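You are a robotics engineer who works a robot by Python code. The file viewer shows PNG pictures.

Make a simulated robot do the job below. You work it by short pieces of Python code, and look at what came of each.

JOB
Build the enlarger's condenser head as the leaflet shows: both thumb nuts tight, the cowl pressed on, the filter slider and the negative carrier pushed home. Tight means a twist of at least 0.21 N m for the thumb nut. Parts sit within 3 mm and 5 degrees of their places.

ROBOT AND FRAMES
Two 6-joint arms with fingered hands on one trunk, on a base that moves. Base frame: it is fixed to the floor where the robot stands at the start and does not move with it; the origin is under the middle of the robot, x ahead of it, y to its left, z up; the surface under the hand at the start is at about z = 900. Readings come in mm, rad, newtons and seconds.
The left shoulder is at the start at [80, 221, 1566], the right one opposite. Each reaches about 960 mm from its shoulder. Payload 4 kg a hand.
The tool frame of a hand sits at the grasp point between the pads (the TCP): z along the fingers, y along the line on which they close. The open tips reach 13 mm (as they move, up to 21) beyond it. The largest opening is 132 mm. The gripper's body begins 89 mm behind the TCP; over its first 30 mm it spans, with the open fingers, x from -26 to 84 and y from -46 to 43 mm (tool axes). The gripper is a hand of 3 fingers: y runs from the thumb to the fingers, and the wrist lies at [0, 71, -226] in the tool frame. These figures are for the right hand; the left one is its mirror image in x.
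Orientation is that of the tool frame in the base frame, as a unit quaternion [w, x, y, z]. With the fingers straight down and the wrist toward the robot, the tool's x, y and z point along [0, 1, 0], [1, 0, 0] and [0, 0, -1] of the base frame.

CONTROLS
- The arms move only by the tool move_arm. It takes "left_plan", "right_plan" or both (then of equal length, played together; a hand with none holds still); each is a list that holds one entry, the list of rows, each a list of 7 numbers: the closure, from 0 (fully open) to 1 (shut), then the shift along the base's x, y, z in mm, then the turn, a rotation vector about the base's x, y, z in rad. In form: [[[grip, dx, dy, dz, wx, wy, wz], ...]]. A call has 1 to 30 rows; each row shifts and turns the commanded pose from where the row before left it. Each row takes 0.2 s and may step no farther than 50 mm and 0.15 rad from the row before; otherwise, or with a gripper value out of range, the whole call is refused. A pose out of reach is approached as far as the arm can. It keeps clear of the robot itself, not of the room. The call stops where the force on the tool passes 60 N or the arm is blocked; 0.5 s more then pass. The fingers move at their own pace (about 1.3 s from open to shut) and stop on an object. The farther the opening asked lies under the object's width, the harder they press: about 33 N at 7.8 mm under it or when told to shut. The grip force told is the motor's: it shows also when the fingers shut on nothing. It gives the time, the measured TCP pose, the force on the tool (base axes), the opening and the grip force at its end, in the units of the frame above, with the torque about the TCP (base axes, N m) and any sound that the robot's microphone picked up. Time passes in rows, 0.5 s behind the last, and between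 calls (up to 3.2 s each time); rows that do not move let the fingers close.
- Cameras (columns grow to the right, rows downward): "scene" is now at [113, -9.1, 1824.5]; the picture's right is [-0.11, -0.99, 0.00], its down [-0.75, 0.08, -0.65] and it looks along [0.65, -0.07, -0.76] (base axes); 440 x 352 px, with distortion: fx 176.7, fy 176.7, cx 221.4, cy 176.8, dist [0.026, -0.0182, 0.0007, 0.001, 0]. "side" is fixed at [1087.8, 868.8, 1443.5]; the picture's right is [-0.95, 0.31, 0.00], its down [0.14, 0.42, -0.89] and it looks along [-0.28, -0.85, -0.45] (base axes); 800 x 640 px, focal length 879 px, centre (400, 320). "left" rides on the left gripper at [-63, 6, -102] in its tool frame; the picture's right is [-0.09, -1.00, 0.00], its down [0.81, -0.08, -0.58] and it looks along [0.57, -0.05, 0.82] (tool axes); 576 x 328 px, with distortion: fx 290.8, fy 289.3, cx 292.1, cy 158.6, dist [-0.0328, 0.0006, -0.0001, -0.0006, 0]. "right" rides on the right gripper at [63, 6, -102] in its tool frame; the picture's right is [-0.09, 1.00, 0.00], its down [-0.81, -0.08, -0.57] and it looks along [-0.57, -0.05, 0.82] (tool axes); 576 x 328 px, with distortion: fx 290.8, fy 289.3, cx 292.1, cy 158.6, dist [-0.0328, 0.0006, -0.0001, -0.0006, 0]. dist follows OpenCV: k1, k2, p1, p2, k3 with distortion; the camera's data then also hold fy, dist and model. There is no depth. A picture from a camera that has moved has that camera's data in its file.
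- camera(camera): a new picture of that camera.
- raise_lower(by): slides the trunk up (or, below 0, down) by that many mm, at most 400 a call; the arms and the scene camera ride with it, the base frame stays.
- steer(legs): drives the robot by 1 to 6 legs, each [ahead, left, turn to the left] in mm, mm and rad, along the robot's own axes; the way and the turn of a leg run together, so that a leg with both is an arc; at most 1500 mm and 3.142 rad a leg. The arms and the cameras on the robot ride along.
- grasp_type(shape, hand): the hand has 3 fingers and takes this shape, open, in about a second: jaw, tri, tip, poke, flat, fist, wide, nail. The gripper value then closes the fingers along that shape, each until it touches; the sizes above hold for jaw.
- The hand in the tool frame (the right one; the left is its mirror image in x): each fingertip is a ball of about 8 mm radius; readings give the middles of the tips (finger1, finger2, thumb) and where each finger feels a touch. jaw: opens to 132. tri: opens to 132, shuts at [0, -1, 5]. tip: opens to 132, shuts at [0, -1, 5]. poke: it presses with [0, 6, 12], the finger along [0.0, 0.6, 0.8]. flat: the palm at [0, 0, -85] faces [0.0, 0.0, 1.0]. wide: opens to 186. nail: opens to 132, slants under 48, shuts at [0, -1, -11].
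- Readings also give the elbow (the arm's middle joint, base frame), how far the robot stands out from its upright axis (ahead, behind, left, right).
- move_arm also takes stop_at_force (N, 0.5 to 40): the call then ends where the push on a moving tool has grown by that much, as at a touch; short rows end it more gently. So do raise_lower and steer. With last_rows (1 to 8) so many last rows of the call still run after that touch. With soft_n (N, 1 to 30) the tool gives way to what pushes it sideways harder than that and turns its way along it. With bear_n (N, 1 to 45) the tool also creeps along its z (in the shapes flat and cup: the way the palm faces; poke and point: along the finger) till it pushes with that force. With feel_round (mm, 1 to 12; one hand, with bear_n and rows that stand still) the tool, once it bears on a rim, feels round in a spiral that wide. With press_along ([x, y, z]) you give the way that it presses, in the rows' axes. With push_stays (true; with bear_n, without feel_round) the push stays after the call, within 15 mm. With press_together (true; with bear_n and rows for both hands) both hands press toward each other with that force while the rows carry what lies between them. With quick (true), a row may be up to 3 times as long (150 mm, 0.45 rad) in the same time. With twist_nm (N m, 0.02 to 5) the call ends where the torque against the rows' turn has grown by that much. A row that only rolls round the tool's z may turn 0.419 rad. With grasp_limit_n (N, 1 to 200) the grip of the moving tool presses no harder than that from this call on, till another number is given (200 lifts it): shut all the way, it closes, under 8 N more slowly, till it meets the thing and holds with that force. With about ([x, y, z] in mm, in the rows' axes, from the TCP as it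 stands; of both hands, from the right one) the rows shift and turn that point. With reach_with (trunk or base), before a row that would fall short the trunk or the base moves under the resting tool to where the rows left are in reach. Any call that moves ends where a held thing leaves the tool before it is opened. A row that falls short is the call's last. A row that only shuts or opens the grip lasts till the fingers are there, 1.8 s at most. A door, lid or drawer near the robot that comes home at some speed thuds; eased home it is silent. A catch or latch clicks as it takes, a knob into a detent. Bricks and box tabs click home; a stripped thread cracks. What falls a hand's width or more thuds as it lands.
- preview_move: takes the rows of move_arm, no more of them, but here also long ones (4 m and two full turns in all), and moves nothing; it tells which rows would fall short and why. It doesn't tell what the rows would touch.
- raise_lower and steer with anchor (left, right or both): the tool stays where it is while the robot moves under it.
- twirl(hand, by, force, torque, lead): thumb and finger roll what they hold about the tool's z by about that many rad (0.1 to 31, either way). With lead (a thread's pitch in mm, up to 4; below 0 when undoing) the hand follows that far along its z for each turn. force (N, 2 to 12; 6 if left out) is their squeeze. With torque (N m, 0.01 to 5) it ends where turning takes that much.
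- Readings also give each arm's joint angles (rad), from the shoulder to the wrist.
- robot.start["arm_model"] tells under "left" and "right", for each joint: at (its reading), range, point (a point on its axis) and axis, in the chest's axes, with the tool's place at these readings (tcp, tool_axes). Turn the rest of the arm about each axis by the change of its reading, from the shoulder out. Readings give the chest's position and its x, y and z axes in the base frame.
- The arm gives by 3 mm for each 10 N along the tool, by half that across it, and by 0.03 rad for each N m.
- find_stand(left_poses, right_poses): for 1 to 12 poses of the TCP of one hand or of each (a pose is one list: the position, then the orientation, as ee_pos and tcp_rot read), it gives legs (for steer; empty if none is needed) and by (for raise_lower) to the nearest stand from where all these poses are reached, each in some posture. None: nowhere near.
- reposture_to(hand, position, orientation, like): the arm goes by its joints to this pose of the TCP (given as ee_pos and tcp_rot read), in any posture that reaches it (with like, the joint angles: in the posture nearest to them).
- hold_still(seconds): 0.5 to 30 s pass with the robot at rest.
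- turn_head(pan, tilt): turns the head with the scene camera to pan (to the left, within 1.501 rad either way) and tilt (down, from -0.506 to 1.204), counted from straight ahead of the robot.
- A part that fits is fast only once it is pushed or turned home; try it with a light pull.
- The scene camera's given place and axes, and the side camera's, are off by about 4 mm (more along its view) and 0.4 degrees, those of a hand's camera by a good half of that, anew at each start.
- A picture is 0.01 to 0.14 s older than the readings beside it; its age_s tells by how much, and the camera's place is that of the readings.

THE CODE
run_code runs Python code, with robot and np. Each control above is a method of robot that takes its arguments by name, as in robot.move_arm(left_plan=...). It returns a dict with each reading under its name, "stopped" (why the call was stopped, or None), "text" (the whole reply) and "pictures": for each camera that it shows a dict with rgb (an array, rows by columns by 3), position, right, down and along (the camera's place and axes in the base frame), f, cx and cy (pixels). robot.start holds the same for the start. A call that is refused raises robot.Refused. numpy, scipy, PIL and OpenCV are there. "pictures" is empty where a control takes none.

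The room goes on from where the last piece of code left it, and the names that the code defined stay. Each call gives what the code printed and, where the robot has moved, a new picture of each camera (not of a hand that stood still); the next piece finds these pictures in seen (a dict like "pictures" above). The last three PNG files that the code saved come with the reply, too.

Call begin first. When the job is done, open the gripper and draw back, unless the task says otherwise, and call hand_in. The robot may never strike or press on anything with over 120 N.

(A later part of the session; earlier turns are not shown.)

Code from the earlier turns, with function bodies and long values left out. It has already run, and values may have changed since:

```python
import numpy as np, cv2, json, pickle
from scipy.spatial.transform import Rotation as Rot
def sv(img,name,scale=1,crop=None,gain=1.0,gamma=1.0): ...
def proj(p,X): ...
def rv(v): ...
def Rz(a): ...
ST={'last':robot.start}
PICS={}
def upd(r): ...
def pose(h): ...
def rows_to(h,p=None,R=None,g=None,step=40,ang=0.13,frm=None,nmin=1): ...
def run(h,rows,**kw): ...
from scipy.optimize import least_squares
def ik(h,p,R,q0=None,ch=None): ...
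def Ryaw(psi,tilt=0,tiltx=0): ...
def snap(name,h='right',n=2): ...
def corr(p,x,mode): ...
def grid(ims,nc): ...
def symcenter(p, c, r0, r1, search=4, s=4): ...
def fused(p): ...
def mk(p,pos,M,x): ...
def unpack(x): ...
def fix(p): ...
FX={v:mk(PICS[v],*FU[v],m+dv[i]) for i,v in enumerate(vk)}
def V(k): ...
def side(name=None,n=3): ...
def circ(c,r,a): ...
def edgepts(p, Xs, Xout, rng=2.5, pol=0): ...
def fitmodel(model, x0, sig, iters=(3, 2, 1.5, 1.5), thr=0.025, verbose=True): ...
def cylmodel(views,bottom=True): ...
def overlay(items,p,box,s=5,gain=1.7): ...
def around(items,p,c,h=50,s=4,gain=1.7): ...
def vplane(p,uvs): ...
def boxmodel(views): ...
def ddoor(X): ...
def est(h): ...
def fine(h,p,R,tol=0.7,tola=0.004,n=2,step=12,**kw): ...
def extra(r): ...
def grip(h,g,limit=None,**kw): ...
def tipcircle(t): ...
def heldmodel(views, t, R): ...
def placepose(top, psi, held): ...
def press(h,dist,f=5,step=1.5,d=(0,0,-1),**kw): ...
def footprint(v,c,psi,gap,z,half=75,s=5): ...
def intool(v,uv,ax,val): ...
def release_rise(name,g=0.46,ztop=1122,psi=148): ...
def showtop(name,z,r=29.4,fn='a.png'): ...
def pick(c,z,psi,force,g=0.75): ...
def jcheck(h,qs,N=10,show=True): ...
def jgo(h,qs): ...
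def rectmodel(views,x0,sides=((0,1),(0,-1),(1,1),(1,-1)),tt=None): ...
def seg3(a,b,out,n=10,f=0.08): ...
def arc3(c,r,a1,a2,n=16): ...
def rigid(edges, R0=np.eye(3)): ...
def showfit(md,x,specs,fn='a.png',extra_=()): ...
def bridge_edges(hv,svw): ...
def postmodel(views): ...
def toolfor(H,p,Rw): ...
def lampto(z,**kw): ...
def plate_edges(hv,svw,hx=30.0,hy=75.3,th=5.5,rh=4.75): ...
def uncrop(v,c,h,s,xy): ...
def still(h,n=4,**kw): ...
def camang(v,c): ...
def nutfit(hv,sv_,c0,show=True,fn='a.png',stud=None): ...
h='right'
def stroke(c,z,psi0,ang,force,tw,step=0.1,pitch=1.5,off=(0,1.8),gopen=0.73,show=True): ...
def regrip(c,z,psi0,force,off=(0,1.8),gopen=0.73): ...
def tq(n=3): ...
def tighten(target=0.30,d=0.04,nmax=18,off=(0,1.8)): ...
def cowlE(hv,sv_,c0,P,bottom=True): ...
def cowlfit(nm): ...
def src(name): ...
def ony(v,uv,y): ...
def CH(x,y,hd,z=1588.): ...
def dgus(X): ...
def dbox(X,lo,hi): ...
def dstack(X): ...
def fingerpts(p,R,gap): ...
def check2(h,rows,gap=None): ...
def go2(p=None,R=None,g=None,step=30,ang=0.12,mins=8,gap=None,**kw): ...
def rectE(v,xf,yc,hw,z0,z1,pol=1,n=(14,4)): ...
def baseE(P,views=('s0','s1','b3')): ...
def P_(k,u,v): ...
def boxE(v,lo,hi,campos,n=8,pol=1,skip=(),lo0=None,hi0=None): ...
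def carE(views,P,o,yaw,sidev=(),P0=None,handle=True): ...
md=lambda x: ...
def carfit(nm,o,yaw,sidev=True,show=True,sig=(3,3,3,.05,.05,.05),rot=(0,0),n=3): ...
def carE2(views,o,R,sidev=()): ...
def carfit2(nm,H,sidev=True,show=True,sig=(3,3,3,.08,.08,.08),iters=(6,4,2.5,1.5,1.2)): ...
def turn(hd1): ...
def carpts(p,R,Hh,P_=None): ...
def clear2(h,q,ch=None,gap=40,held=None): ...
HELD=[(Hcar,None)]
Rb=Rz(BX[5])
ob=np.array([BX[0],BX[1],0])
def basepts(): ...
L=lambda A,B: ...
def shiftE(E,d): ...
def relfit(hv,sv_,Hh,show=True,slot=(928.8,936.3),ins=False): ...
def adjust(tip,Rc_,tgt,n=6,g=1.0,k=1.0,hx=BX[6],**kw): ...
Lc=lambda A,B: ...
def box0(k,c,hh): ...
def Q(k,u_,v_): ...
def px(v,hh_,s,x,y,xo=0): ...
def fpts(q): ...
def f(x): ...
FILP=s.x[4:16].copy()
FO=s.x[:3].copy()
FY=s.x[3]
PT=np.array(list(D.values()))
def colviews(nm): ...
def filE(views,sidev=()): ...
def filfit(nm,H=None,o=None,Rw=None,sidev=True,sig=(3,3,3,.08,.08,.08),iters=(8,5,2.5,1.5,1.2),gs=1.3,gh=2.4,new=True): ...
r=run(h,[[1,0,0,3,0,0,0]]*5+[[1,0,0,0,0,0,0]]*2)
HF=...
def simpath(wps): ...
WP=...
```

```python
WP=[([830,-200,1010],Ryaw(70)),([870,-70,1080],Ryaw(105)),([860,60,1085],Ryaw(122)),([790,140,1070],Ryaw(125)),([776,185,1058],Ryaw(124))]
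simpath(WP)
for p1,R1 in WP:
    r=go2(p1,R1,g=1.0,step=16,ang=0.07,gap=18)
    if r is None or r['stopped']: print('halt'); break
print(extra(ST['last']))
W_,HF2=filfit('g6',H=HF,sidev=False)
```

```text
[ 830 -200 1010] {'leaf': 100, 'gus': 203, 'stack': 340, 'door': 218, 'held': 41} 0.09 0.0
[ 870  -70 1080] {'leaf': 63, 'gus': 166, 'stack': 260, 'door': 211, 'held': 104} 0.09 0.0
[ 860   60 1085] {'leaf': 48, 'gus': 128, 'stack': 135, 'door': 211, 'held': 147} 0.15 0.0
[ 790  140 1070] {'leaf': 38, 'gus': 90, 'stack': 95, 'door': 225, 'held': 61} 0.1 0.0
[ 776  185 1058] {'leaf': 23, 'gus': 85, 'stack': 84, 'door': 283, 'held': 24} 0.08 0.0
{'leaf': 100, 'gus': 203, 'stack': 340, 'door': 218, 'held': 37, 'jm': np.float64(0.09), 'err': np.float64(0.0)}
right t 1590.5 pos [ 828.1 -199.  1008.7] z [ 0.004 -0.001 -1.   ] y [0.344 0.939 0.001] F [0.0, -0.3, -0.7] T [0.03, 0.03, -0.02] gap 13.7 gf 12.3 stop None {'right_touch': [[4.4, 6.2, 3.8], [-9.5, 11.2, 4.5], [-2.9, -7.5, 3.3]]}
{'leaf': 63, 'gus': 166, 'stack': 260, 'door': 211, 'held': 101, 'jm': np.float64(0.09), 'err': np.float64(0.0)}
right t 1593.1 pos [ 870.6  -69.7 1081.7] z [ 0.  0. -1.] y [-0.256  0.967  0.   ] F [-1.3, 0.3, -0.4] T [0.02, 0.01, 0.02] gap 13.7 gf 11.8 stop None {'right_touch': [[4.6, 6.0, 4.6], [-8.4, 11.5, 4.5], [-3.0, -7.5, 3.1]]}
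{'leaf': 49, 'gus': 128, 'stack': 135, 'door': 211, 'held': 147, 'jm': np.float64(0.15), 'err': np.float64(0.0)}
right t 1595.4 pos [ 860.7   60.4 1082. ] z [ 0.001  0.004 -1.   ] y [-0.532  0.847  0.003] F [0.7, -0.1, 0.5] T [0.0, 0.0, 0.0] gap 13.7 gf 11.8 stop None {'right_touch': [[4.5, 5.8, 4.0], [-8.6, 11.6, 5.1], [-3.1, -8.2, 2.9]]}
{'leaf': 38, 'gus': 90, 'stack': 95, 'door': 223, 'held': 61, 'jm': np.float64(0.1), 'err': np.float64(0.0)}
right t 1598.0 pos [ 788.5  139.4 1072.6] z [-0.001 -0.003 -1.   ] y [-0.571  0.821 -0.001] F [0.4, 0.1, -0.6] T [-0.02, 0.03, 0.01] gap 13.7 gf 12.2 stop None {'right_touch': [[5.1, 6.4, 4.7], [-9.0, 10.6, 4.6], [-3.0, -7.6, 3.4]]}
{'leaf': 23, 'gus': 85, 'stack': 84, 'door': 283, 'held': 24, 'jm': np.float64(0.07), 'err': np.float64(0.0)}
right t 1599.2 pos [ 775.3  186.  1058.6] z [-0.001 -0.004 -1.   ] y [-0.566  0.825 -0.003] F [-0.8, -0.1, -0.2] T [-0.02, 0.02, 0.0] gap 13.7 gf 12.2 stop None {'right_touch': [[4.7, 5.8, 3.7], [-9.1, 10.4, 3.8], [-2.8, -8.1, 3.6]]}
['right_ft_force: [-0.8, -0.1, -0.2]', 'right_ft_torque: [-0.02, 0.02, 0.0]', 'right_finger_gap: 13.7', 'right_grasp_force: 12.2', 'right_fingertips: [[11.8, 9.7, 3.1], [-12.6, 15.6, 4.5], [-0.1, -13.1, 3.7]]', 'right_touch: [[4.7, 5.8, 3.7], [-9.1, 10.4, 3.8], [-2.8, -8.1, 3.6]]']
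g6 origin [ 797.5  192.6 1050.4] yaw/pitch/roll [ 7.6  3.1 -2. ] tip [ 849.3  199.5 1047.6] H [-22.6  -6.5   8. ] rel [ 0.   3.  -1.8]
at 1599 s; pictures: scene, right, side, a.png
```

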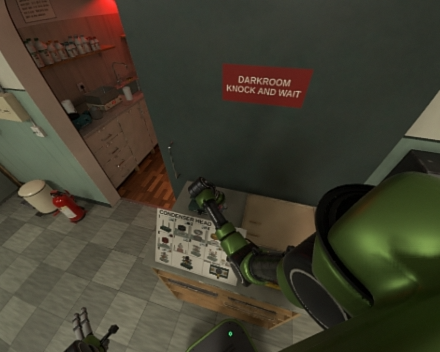

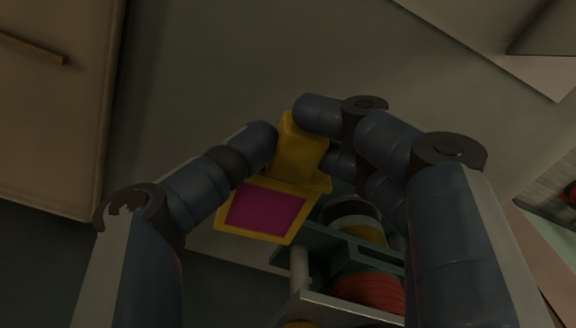

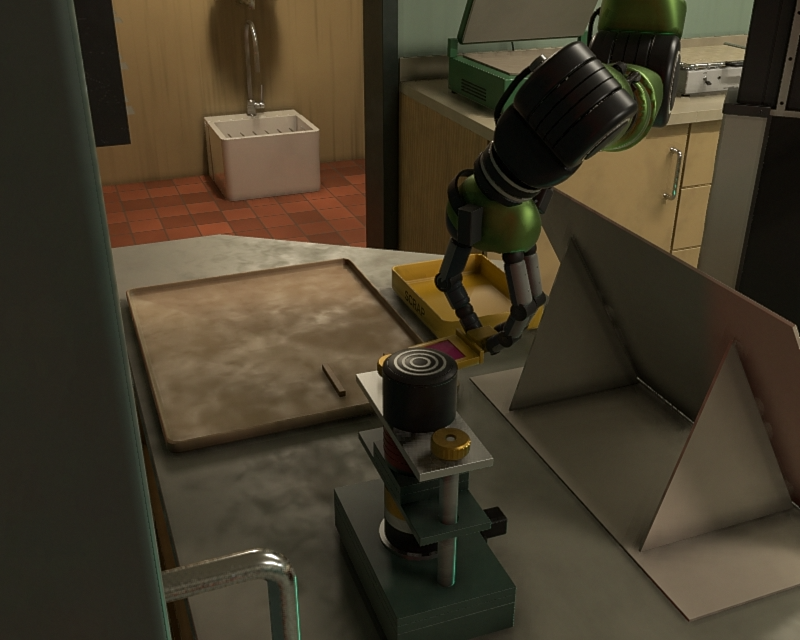

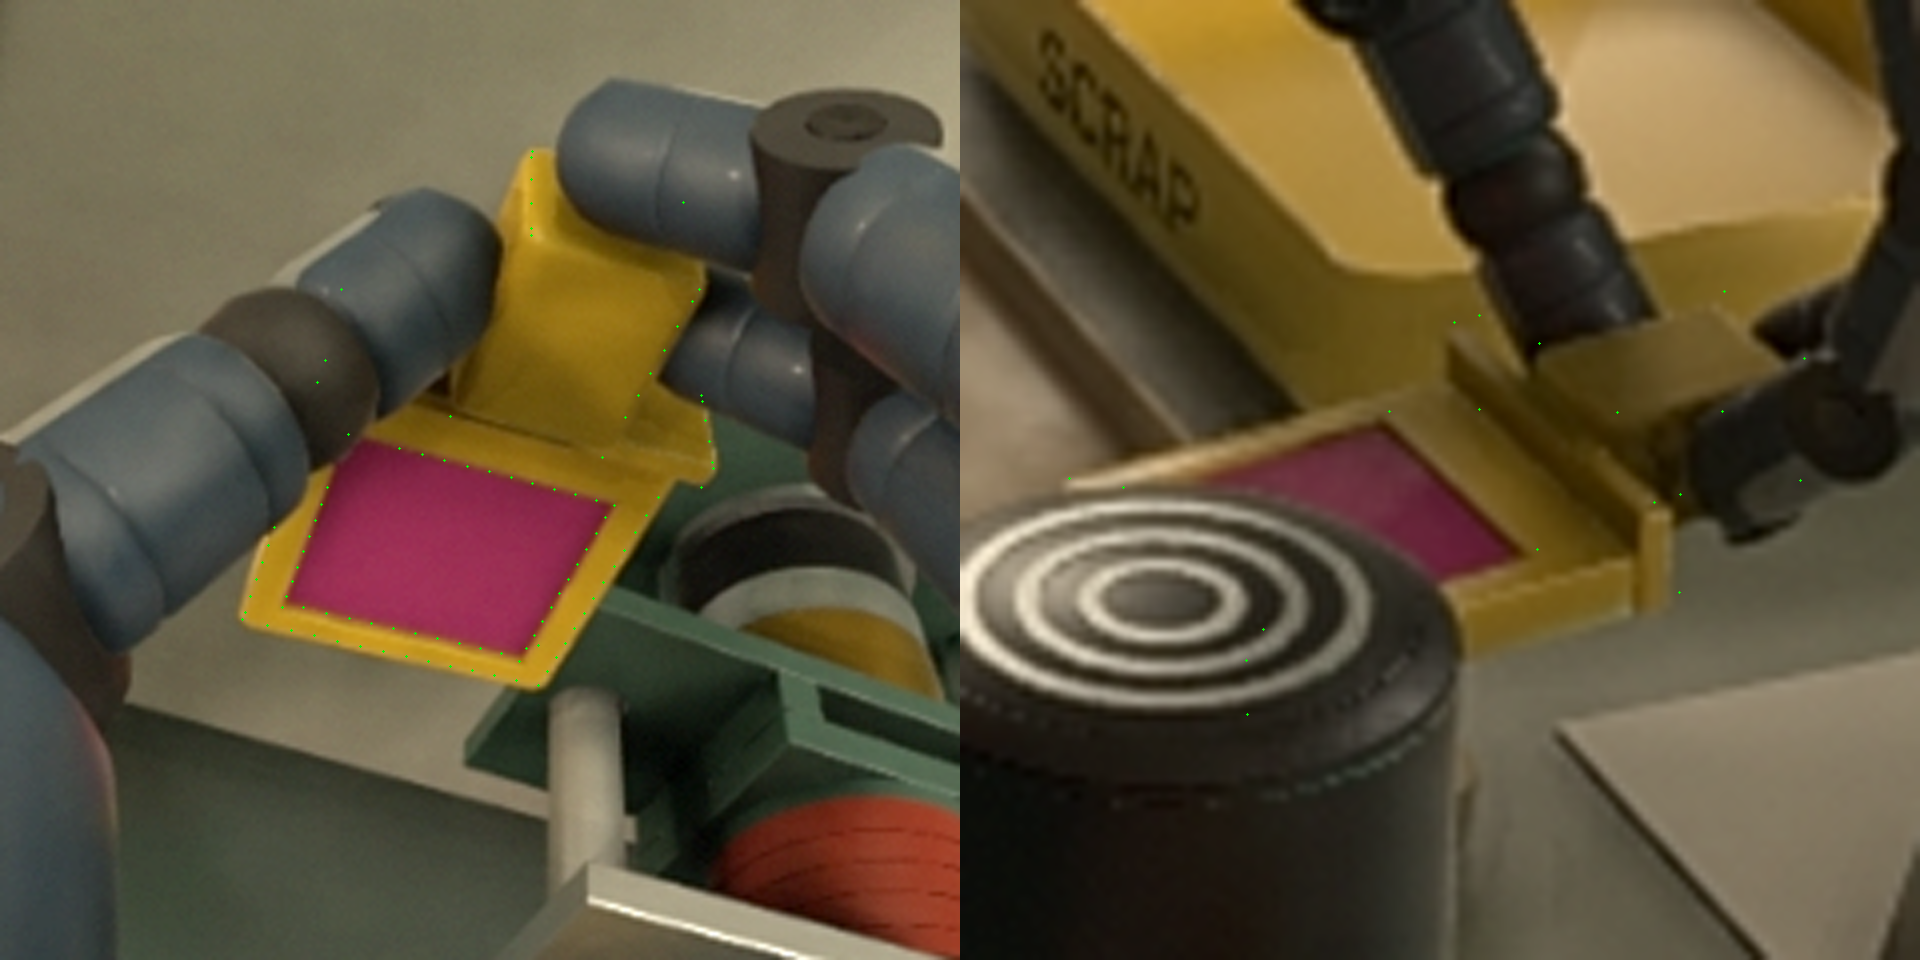

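```python
HF=(np.array([-23.3,-6.6,8.7]),HF2[1]); HELD[0]=(HF,(FILP[0],FILP[1]+1.5))
Rt=Rb@HF[1].T      # tool orientation that makes the filter level and square to the base
tipw=ob+Rb@[-29.7-13,0,0]; tipw[2]=1016.5
print(ob)
pt=tipw-Rb@[FILP[0],0,0]-Rt@HF[0]; print(pt,Rt.round(3))
WP=[([773,245,1038],Ryaw(121)),(pt,Rt)]
simpath(WP)
for p1,R1 in WP:
    r=go2(p1,R1,g=1.0,step=10,ang=0.05,gap=18,stop_at_force=4)
    if r is None or r['stopped']: print('halt'); break
W_,HF2=filfit('g7',H=HF,sidev=False,gs=2.2)
```

```text
[889.965 315.149   0.   ]
[ 770.93   306.201 1023.802] [[-0.876 -0.48   0.051]
 [-0.479  0.877  0.033]
 [-0.061  0.005 -0.998]]
[ 773  245 1038] {'leaf': 22, 'gus': 92, 'stack': 58, 'door': 291, 'held': 14} 0.07 0.0
[ 771.  306. 1024.] {'leaf': 25, 'gus': 83, 'stack': 51, 'door': 292, 'held': 13} 0.11 0.0
{'leaf': 22, 'gus': 90, 'stack': 58, 'door': 291, 'held': 14, 'jm': np.float64(0.07), 'err': np.float64(0.0)}
right t 1602.2 pos [ 775.3  243.2 1038.1] z [ 0.001  0.002 -1.   ] y [-0.51   0.86   0.001] F [-0.2, 1.0, 0.0] T [-0.03, 0.02, -0.04] gap 13.7 gf 12.1 stop None {'right_touch': [[4.8, 6.0, 3.7], [-10.2, 10.6, 5.1], [-2.9, -7.7, 2.8]]}
{'leaf': 26, 'gus': 83, 'stack': 50, 'door': 289, 'held': 12, 'jm': np.float64(0.11), 'err': np.float64(0.0)}
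right t 1605.3 pos [ 771.1  305.7 1021.8] z [ 0.052  0.03  -0.998] y [-0.481  0.877  0.001] F [-0.7, 0.1, -0.1] T [-0.02, -0.02, 0.05] gap 13.7 gf 11.5 stop None {'right_touch': [[5.0, 5.6, 3.7], [-9.1, 11.3, 4.8], [-3.4, -7.0, 2.6]]}
g7 origin [ 793.5  312.3 1014.9] yaw/pitch/roll [ 0.1 -2.9 -2.2] tip [ 845.8  312.4 1017.5] H [-22.9  -5.6   8.6] rel [-1.8  0.  -4. ]
at 1605 s; pictures: scene, right, side, a.png
```

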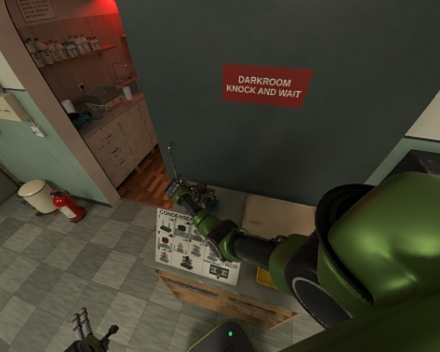

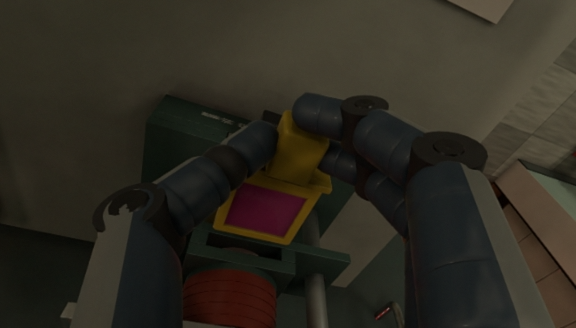

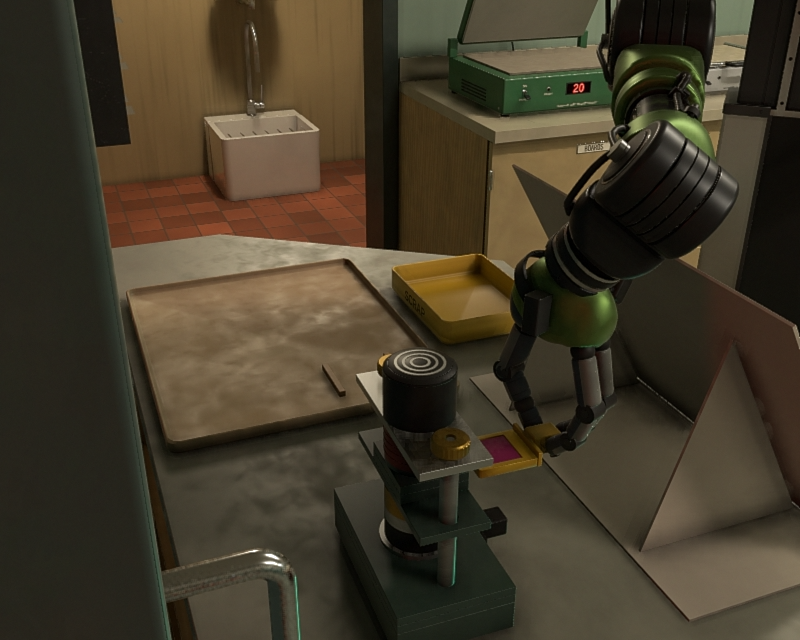

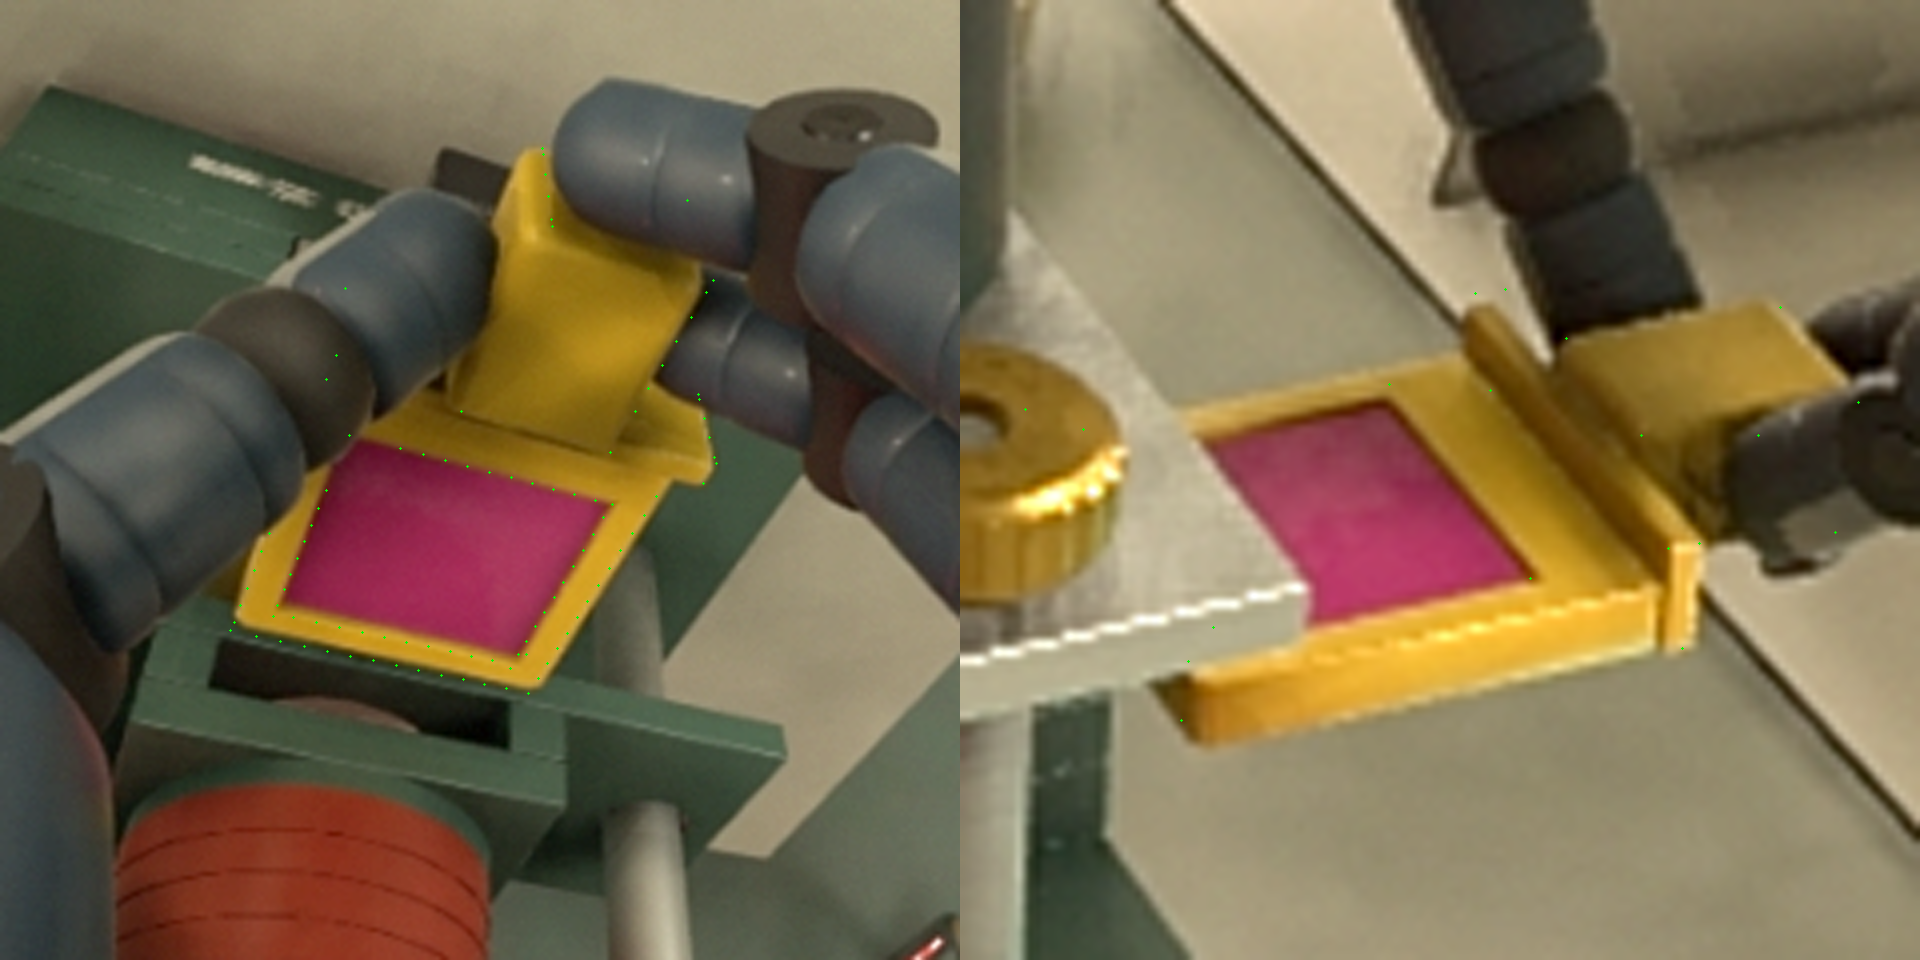

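```python
cg=W_[0]+W_[1]@[14,0,0]
def pxc(v,c,hh_,s,x,y,xo=0):
    u,vv=np.round(proj(V(v),np.array(c,float))).astype(int).ravel()
    return np.array([u-hh_+(x-xo+.5)/s-.5,vv-hh_+(y+.5)/s-.5])
sv(around([],V('g7s'),[860,340,1010],96,10,2.4),'b.png')
```

```text
at 1605 s; pictures: b.png
```

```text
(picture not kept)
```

```python
def bpts(q):
    fx,sw,z0,z1,HW,zt,BL,zb=q
    return dict(s00=[-fx,-sw,z0],s01=[-fx,-sw,z1],s11=[-fx,sw,z1],s10=[-fx,sw,z0],h0=[-fx,-HW,zt],h1=[-fx,HW,zt],h1b=[-fx,HW,z0],h0b=[-fx,-HW,z0],p1b=[-fx,BL,zb],p1t=[-fx,BL,z0],p0b=[-fx,-BL,zb],p0t=[-fx,-BL,z0],
                r1t=[fx,BL,z0],r1b=[fx,BL,zb],rh1b=[fx,HW,z0],rh1t=[fx,HW,zt],rh1m=[fx,HW,z1],rh0t=[fx,-HW,zt],rh0b=[fx,-HW,z0])
cs=[860,314,1012]
oB=[('s0',k,pxc('s0',cs,120,4,*p)) for k,p in dict(s00=(350,445),s01=(346,476),s11=(611,527),s10=(609,492),h0=(281,502),h1=(664,569),p1b=(861,517),p1t=(864,540),h0b=(294,433)).items()]
oB+=[('s1',k,pxc('s1',cs,120,4,*p,xo=960)) for k,p in dict(s00=(1322,442),s01=(1320,479),s11=(1558,549),s10=(1555,511),h0=(1265,511),h1=(1605,599),p1b=(1758,542),p1t=(1763,570),p0b=(1030,322),p0t=(1022,355),h0b=(1269,425)).items()]
oB+=[('g7',k,pxc('g7',cg,120,4,*p)) for k,p in dict(s00=(222,636),s01=(208,688),s11=(508,750),s10=(511,698),h0=(133,720),h1=(562,805),p1b=(782,730),p1t=(787,757)).items()]
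oB+=[('g7s',k,pxc('g7s',[860,340,1010],96,10,*p)) for k,p in dict(p1t=(1232,1372),p1b=(1228,1430),r1t=(525,1542),r1b=(525,1615),h1b=(1003,1048),rh1b=(331,1198),rh1t=(325,1025),rh1m=(328,1105),rh0t=(55,568),rh0b=(52,715)).items()]
oF=[('g7s',k,pxc('g7s',cg,60,8,*p,xo=960)) for k,p in dict(a=(1392,398),b=(1538,578),e=(1203,680),eb=(1205,747),g=(1672,546),hh=(1702,541),hb=(1696,646),i=(1464,312),k=(1555,345),n=(1770,298)).items()]
oF+=[('g7',k,pxc('g7',cg,120,4,*p)) for k,p in dict(b=(612,504),c=(520,657),d=(280,604),e=(541,690),f=(233,623),g=(703,487),hh=(716,467),l=(612,449),m=(704,275),nb=(528,146)).items()]
def f(x):
    D=fpts(x[6:18]); R=rv(x[3:6])@Rb; B=bpts(x[18:26]); off={'s0':x[26:29],'s1':x[29:32],'g7':x[32:35],'g7s':x[35:38]}; Rb2=Rz(x[38])@Rb
    return np.r_[np.concatenate([proj(V(v),Rb2@np.array(B[k])+ob+off[v]).ravel()-uv for v,k,uv in oB]+[proj(V(v),R@np.array(D[k])+x[:3]+off[v]).ravel()-uv for v,k,uv in oF])/0.4,x[26:35]/1.0,x[35:38]/0.5,(x[6:18]-FILP)/0.4,x[38]/0.01]
s=least_squares(f,[794,312,1014,0,0,0,*FILP,29.7,23.6,1008,1017,32,1025,88,1002]+[0]*13,loss='soft_l1'); x=s.x
print('filter',x[:6].round(3),x[6:18].round(2)); print('bridge',x[18:26].round(2),'off',x[26:].round(3)); print(np.abs(s.fun).round(1))
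BRP=x[18:26].copy(); FILP2=x[6:18].copy(); Rc_=Rb.T@rv(x[3:6])@Rb; oc=Rb.T@(x[:3]-ob)+[BRP[0],0,0]; print('origin',oc,'tip',oc+Rc_@[FILP2[0],0,0],'rot',Rot.from_matrix(Rc_).as_rotvec()); XJ=x.copy()
```

```text
filter [ 793.947  311.98  1014.721   -0.003   -0.021   -0.004] [52.37 23.29  7.41  3.61 24.08  5.89 25.66  9.68  8.5  11.92 46.39 17.72]
bridge [  28.58   23.69 1007.74 1016.82   32.98 1024.76   75.22 1001.38] off [-0.46   0.294  0.102 -0.15   0.946  1.54  -0.108 -0.18   0.156 -0.529  0.314 -0.327  0.002]
[0.2 0.7 1.5 1.8 0.1 0.  0.5 0.  0.2 0.4 0.3 0.3 1.2 0.1 1.3 0.  1.6 0.7 0.7 0.9 0.2 2.8 0.3 0.4 1.9 1.8 0.3 1.1 0.5 0.1 0.5 0.8 0.8 0.1 0.1 0.9 0.1 1.5 1.2
 0.5 0.2 0.3 0.5 1.2 0.6 0.7 0.6 1.1 1.1 0.3 1.6 0.5 0.1 1.6 0.4 1.4 0.4 1.1 0.3 1.  0.3 0.1 0.1 1.3 0.6 1.  1.  0.8 0.5 0.4 0.2 0.5 0.9 0.8 0.6 4.8 1.4 0.
 0.1 0.6 0.3 1.1 1.8 1.  1.  0.1 1.4 0.5 0.4 0.  0.3 3.1 0.9 0.2 0.2 2.1 0.5 0.2 0.1 1.3 1.3 0.4 0.3 0.  0.3 0.9 0.3 0.5 0.2 0.7 3.5 0.6 0.3 1.8 0.2 0.5 0.5
 0.3 0.1 0.1 0.9 1.5 0.1 0.2 0.2 1.1 0.6 0.7 0.  2.1 0.1 0.3 1.1 0.1 0.7 1.5 2.2 0.4 3.2 0.  0.2]
origin [ -67.487    0.144 1014.721] tip [ -15.133   -0.052 1015.807] rot [-0.004 -0.021 -0.004]
at 1605 s; pictures: none, as the robot has not moved
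```

```python
FILP=FILP2.copy(); PT=np.array(list(fpts(FILP).values()))
def frel(hv,H,new=True,ins=0,dims=False,d0=None):
    global FILP
    sv_=hv+'s'
    if new: FX.pop(hv,None); snap(hv,n=4); side(sv_,4)
    colviews(hv); colviews(sv_); t,R=est(h); o=t+R@H[0]; Rw=R@H[1]
    fx,sw,z0,z1,HW,zt,BL,zb=BRP; ds=XJ[35:38]
    def md(x):
        L,w,th,ft,fw,fh,hl,hw,hh,w0,w1,ww=x[9:21]; m=hv+'_m'
        Eb=[(hv,seg3([-fx,HW+3,zb],[-fx,BL,zb],[0,0,-1],8),0),(hv,seg3([-fx,-HW,zt],[-fx,HW,zt],[0,0,1],14),-1),(hv,seg3([-fx,HW,z0+2],[-fx,HW,zt],[0,1,0],5),-1),(hv,seg3([-fx,HW+2,z0],[-fx,BL,z0],[0,0,1],8),-1),(hv,seg3([-fx,BL,z0],[-fx+30,BL,z0],[0,1,0],6),1)]
        if not ins: Eb+=[(hv,seg3([-fx,-sw,z1],[-fx,sw,z1],[0,0,1],14),1),(hv,seg3([-fx,-sw,z1-4],[-fx,-sw,z1],[0,-1,0],3,.2),1),(hv,seg3([-fx,sw,z1-4],[-fx,sw,z1],[0,1,0],3,.2),1)]
        Lv=L-ins-2
        Ec=[(m,seg3([w0,-ww+4,0],[w0,ww,0],[-1,0,0],10),-1),(m,seg3([w0,ww,-.3],[min(w1,Lv),ww,-.3],[0,1,0],10),-1),(m,seg3([w0+8,-ww,-.3],[min(w1,Lv),-ww,-.3],[0,-1,0],8),-1),
            (hv,seg3([4,w,0],[Lv,w,0],[0,1,0],14),-1),(hv,seg3([-ft-hl,hw,hh],[-ft-8,hw,hh],[0,1,0],6),-1),(hv,seg3([-ft,fw,-th],[-ft,fw,fh],[0,1,0],4),-1)]
        if ins<4: Ec+=[(m,seg3([w1,-ww,-.7],[w1,ww,-.7],[1,0,0],10),-1)]
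        if ins<10: Ec+=[(hv,seg3([38,-w,0],[Lv,-w,0],[0,-1,0],6),-1)]
        if not ins: Ec+=[(hv,seg3([L,-w,0],[L,w,0],[1,0,0],14),-1)]
        y=sv_+'_y'
        Es=[(y,seg3([2,w,-th],[min(L-3,Lv),w,-th],[0,0,-1],14),-1),(sv_+'_m',seg3([w0,-ww,-.5],[w0,ww,-.5],[-1,0,0],10),-1),(sv_+'_m',seg3([w0,ww,0],[w0+12,ww,0],[0,1,0],6),-1),(y,seg3([2,-w,0],[20,-w,0],[0,-1,0],8),-1),
            (y,seg3([-ft,fw,-th+1],[-ft,fw,fh-1],[-1,0,0],4),-1),(y,seg3([-ft-hl,-hw,hh],[-ft,-hw,hh],[0,-1,0],6),-1)]
        Rc_=rv(x[3:6])@Rw; d=x[6:9]
        out=[(V(v),A@Rb.T+ob+d,B@Rb.T+ob+d,pol) for v,(A,B),pol in Eb]
        out+=[(V(v),A@Rc_.T+x[:3]+d,B@Rc_.T+x[:3]+d,pol) for v,(A,B),pol in Ec]
        out+=[(V(v),A@Rc_.T+x[:3]+ds,B@Rc_.T+x[:3]+ds,pol) for v,(A,B),pol in Es]
        return out
    x=fitmodel(md,list(o)+[0,0,0,0,0,0,*FILP],np.array([2,2,2,.03,.03,.03,1,1,1]+[.3 if dims else .01]*12),iters=(3.5,2.5,1.5,1.2),thr=0.004,verbose=False)
    if dims: FILP=x[9:21].copy(); print('dims',FILP.round(2))
    Rw2=rv(x[3:6])@Rw; Rc_=Rb.T@Rw2; oc=Rb.T@(x[:3]-ob)+[fx,0,0]; tip=oc+Rc_@[FILP[0],0,0]
    print('rel: origin',oc.round(2),'tip(top)',tip.round(2),'rot',Rot.from_matrix(Rc_).as_rotvec().round(3),'d',x[6:9].round(1))
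    S=[FX[sv_],FX[sv_+'_m'],FX[sv_+'_y']]; c=x[:3]+Rw2@[26,0,0]
    sv(np.hstack([around([A for p,A,B,_ in md(x) if not any(p is q for q in S)],V(hv),c,96,5,2.6),around([A for p,A,B,_ in md(x) if any(p is q for q in S)],V(sv_),c,60,8,2.0)]),'a.png')
    return oc,tip,Rc_,(R.T@(x[:3]+x[6:9]-t),R.T@Rw2)
t,R=est(h); HF=(R.T@(XJ[:3]-t),R.T@rv(XJ[3:6])@Rb); print(HF[0])
oc,tip,Rc_,HF=frel('g7',HF,new=False,dims=True)
r=adjust(tip,Rc_,[-4.5,0,1016.0],n=8,hx=BRP[0],stop_at_force=3)
oc,tip,Rc_,HF=frel('g8',HF)
```

```text
[-23.143  -6.081   8.723]
dims [52.42 23.23  7.2   3.55 23.99  5.89 25.66  9.81  8.39 11.72 46.41 17.68]
rel: origin [ -67.5     0.03 1015.13] tip(top) [ -15.08   -0.33 1015.76] rot [-0.01  -0.012 -0.007] d [-0.5 -0.4  0.7]
right t 1607.4 pos [ 780.8  308.2 1022.5] z [ 0.041  0.048 -0.998] y [-0.486  0.873  0.022] F [-0.4, -0.1, -0.7] T [-0.01, -0.01, -0.05] gap 13.7 gf 11.7 stop None {'right_touch': [[4.7, 6.4, 3.5], [-8.5, 11.0, 5.1], [-3.2, -8.1, 3.4]]}
rel: origin [ -57.13    0.68 1015.65] tip(top) [  -4.71    0.67 1015.8 ] rot [ 0.003 -0.003 -0.   ] d [-0.4  1.1  1.2]
at 1607 s; pictures: scene, right, side, a.png
```

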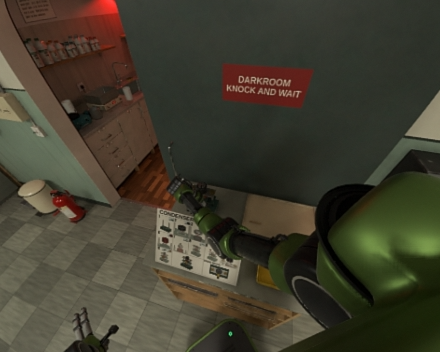

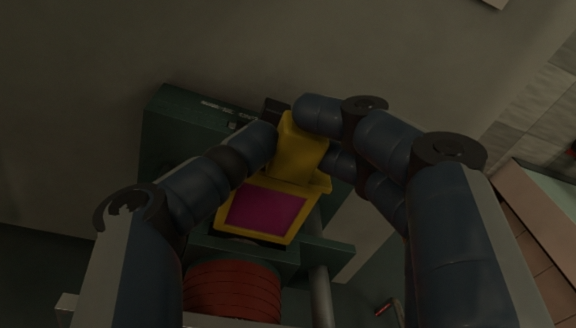

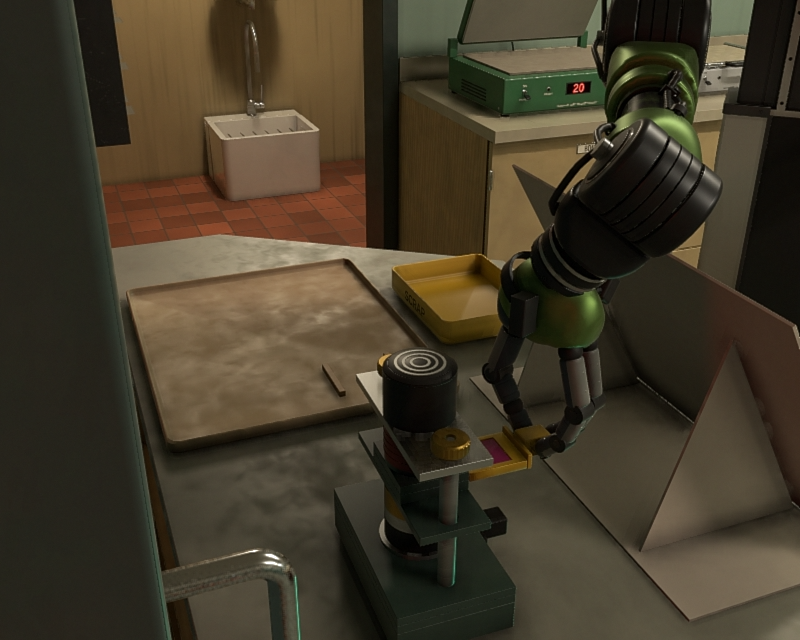

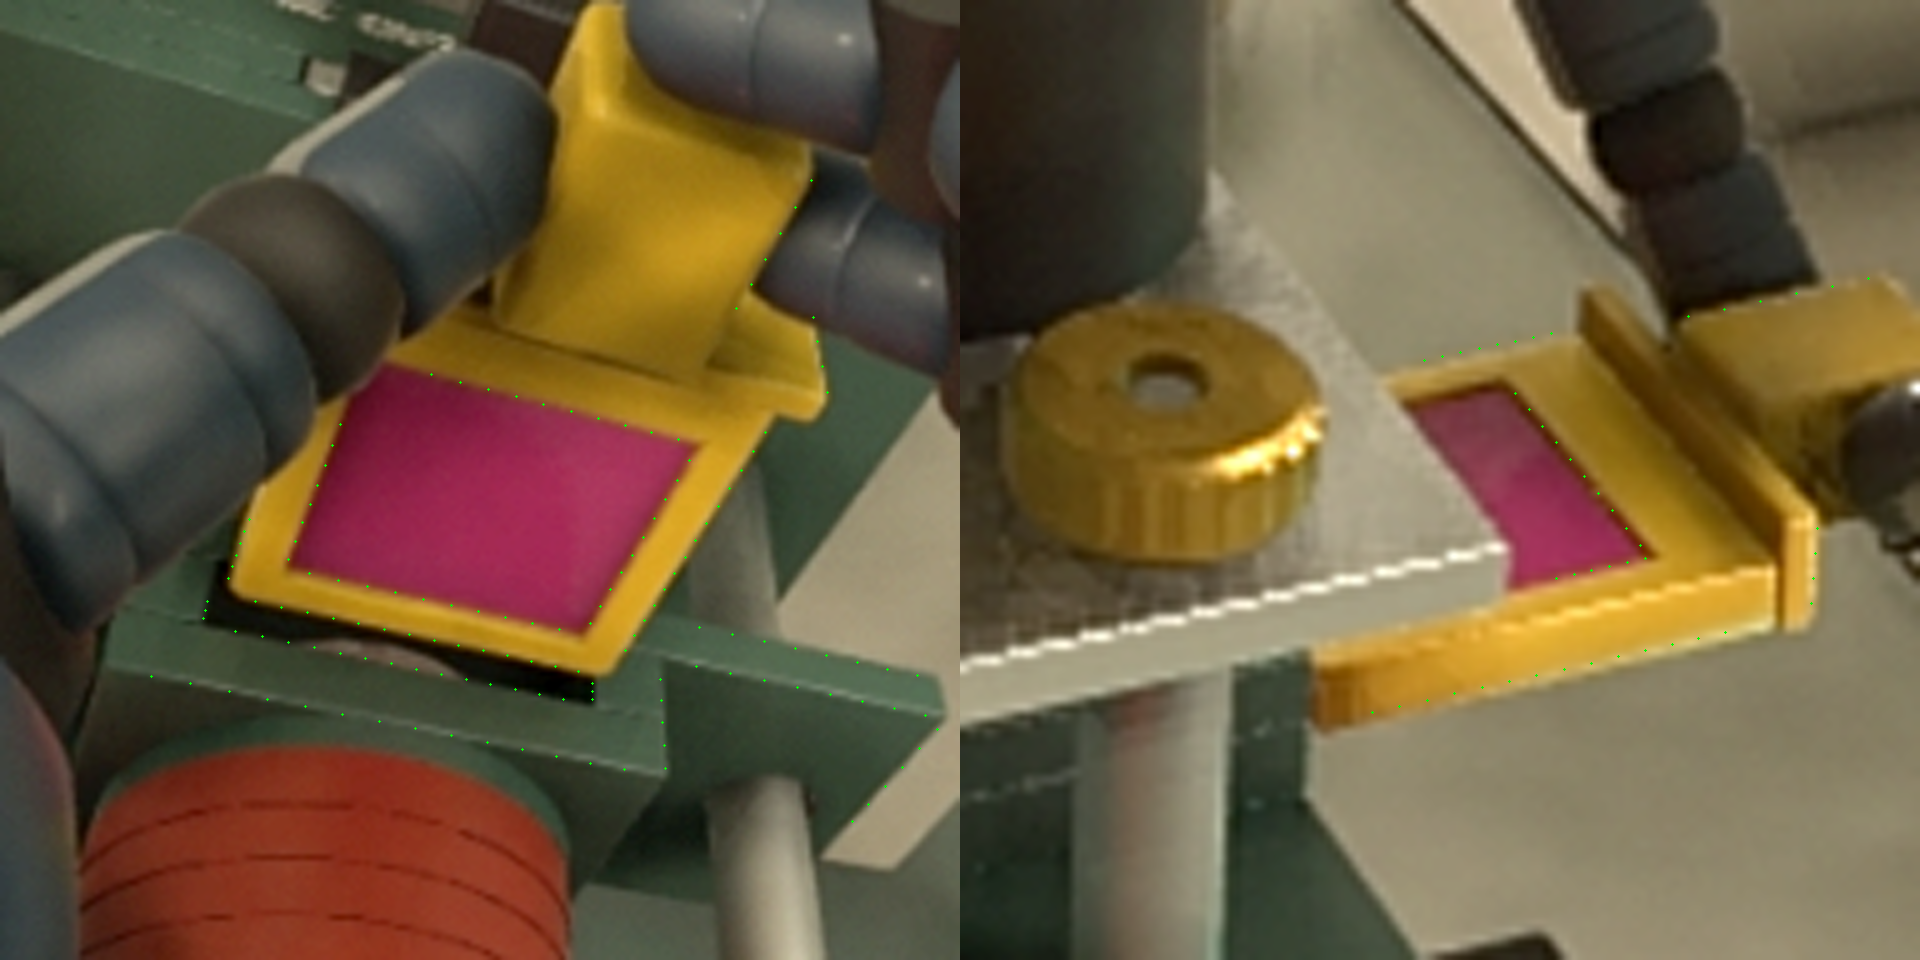

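```python
r=adjust(tip,Rc_,[-1.8,0,1016.0],n=3,hx=BRP[0],k=0.0,stop_at_force=2.5)
oc,tip,Rc_,HF=frel('g9',HF)
```

```text
right t 1608.4 pos [ 782.9  305.3 1024. ] z [ 0.041  0.048 -0.998] y [-0.486  0.873  0.022] F [0.6, 0.4, -0.1] T [-0.02, 0.02, 0.02] gap 13.7 gf 12.3 stop None {'right_touch': [[6.0, 6.3, 4.7], [-9.0, 11.2, 5.3], [-3.0, -8.3, 3.1]]}
rel: origin [ -54.59    0.03 1015.63] tip(top) [  -2.17    0.11 1015.59] rot [0.007 0.001 0.002] d [ 0.2 -0.1  2.2]
at 1608 s; pictures: scene, side, a.png
```

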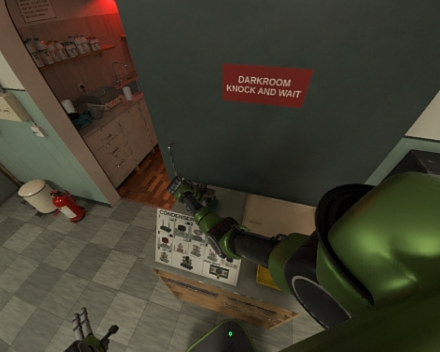

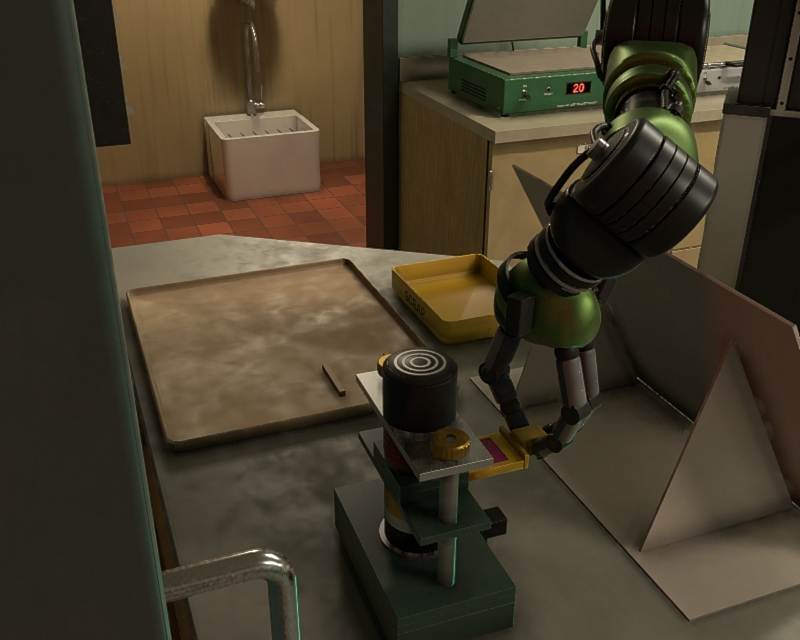

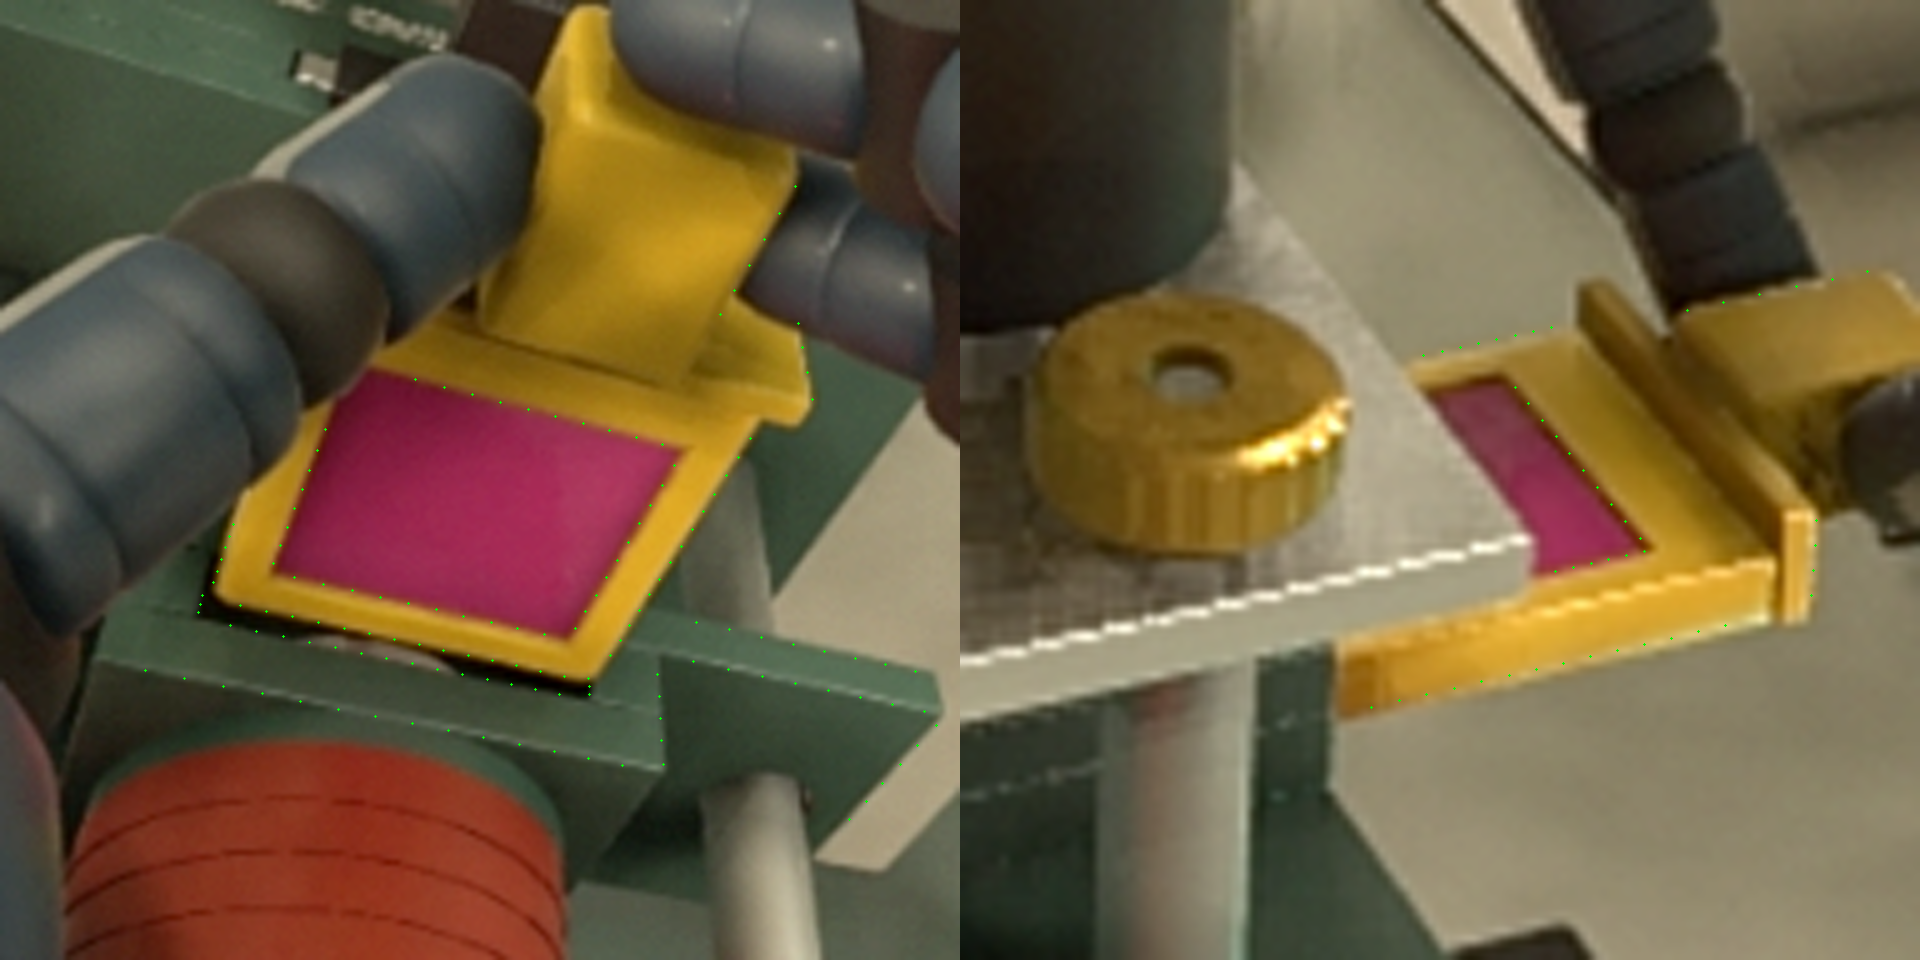

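```python
dv=Rb@[1,0,0.015]
r,t,R=press(h,12,f=3,step=1.0,d=dv); print(extra(r))
oc,tip,Rc_,HF=frel('g10',(np.array([-23.2,-6.1,8.6]),HF[1]),ins=10)
```

```text
press [ 796.403  306.924 1024.535] [ 0.041  0.048 -0.998] F [-0.3, 0.1, -0.3] T [0.03, 0.06, -0.03]  []
['right_ft_force: [-0.3, 0.1, -0.3]', 'right_ft_torque: [0.03, 0.06, -0.03]', 'right_finger_gap: 13.7', 'right_grasp_force: 12.2', 'right_fingertips: [[11.8, 9.7, 3.1], [-12.6, 15.6, 4.5], [0.0, -14.1, 3.0]]', 'right_touch: [[5.9, 5.6, 3.4], [-8.6, 10.2, 5.2], [-3.2, -7.4, 2.9]]']
rel: origin [ -41.48   -0.12 1016.21] tip(top) [  10.94   -0.21 1015.94] rot [ 0.024  0.005 -0.002] d [0.1 0.3 1.3]
at 1611 s; pictures: scene, right, side, a.png
```

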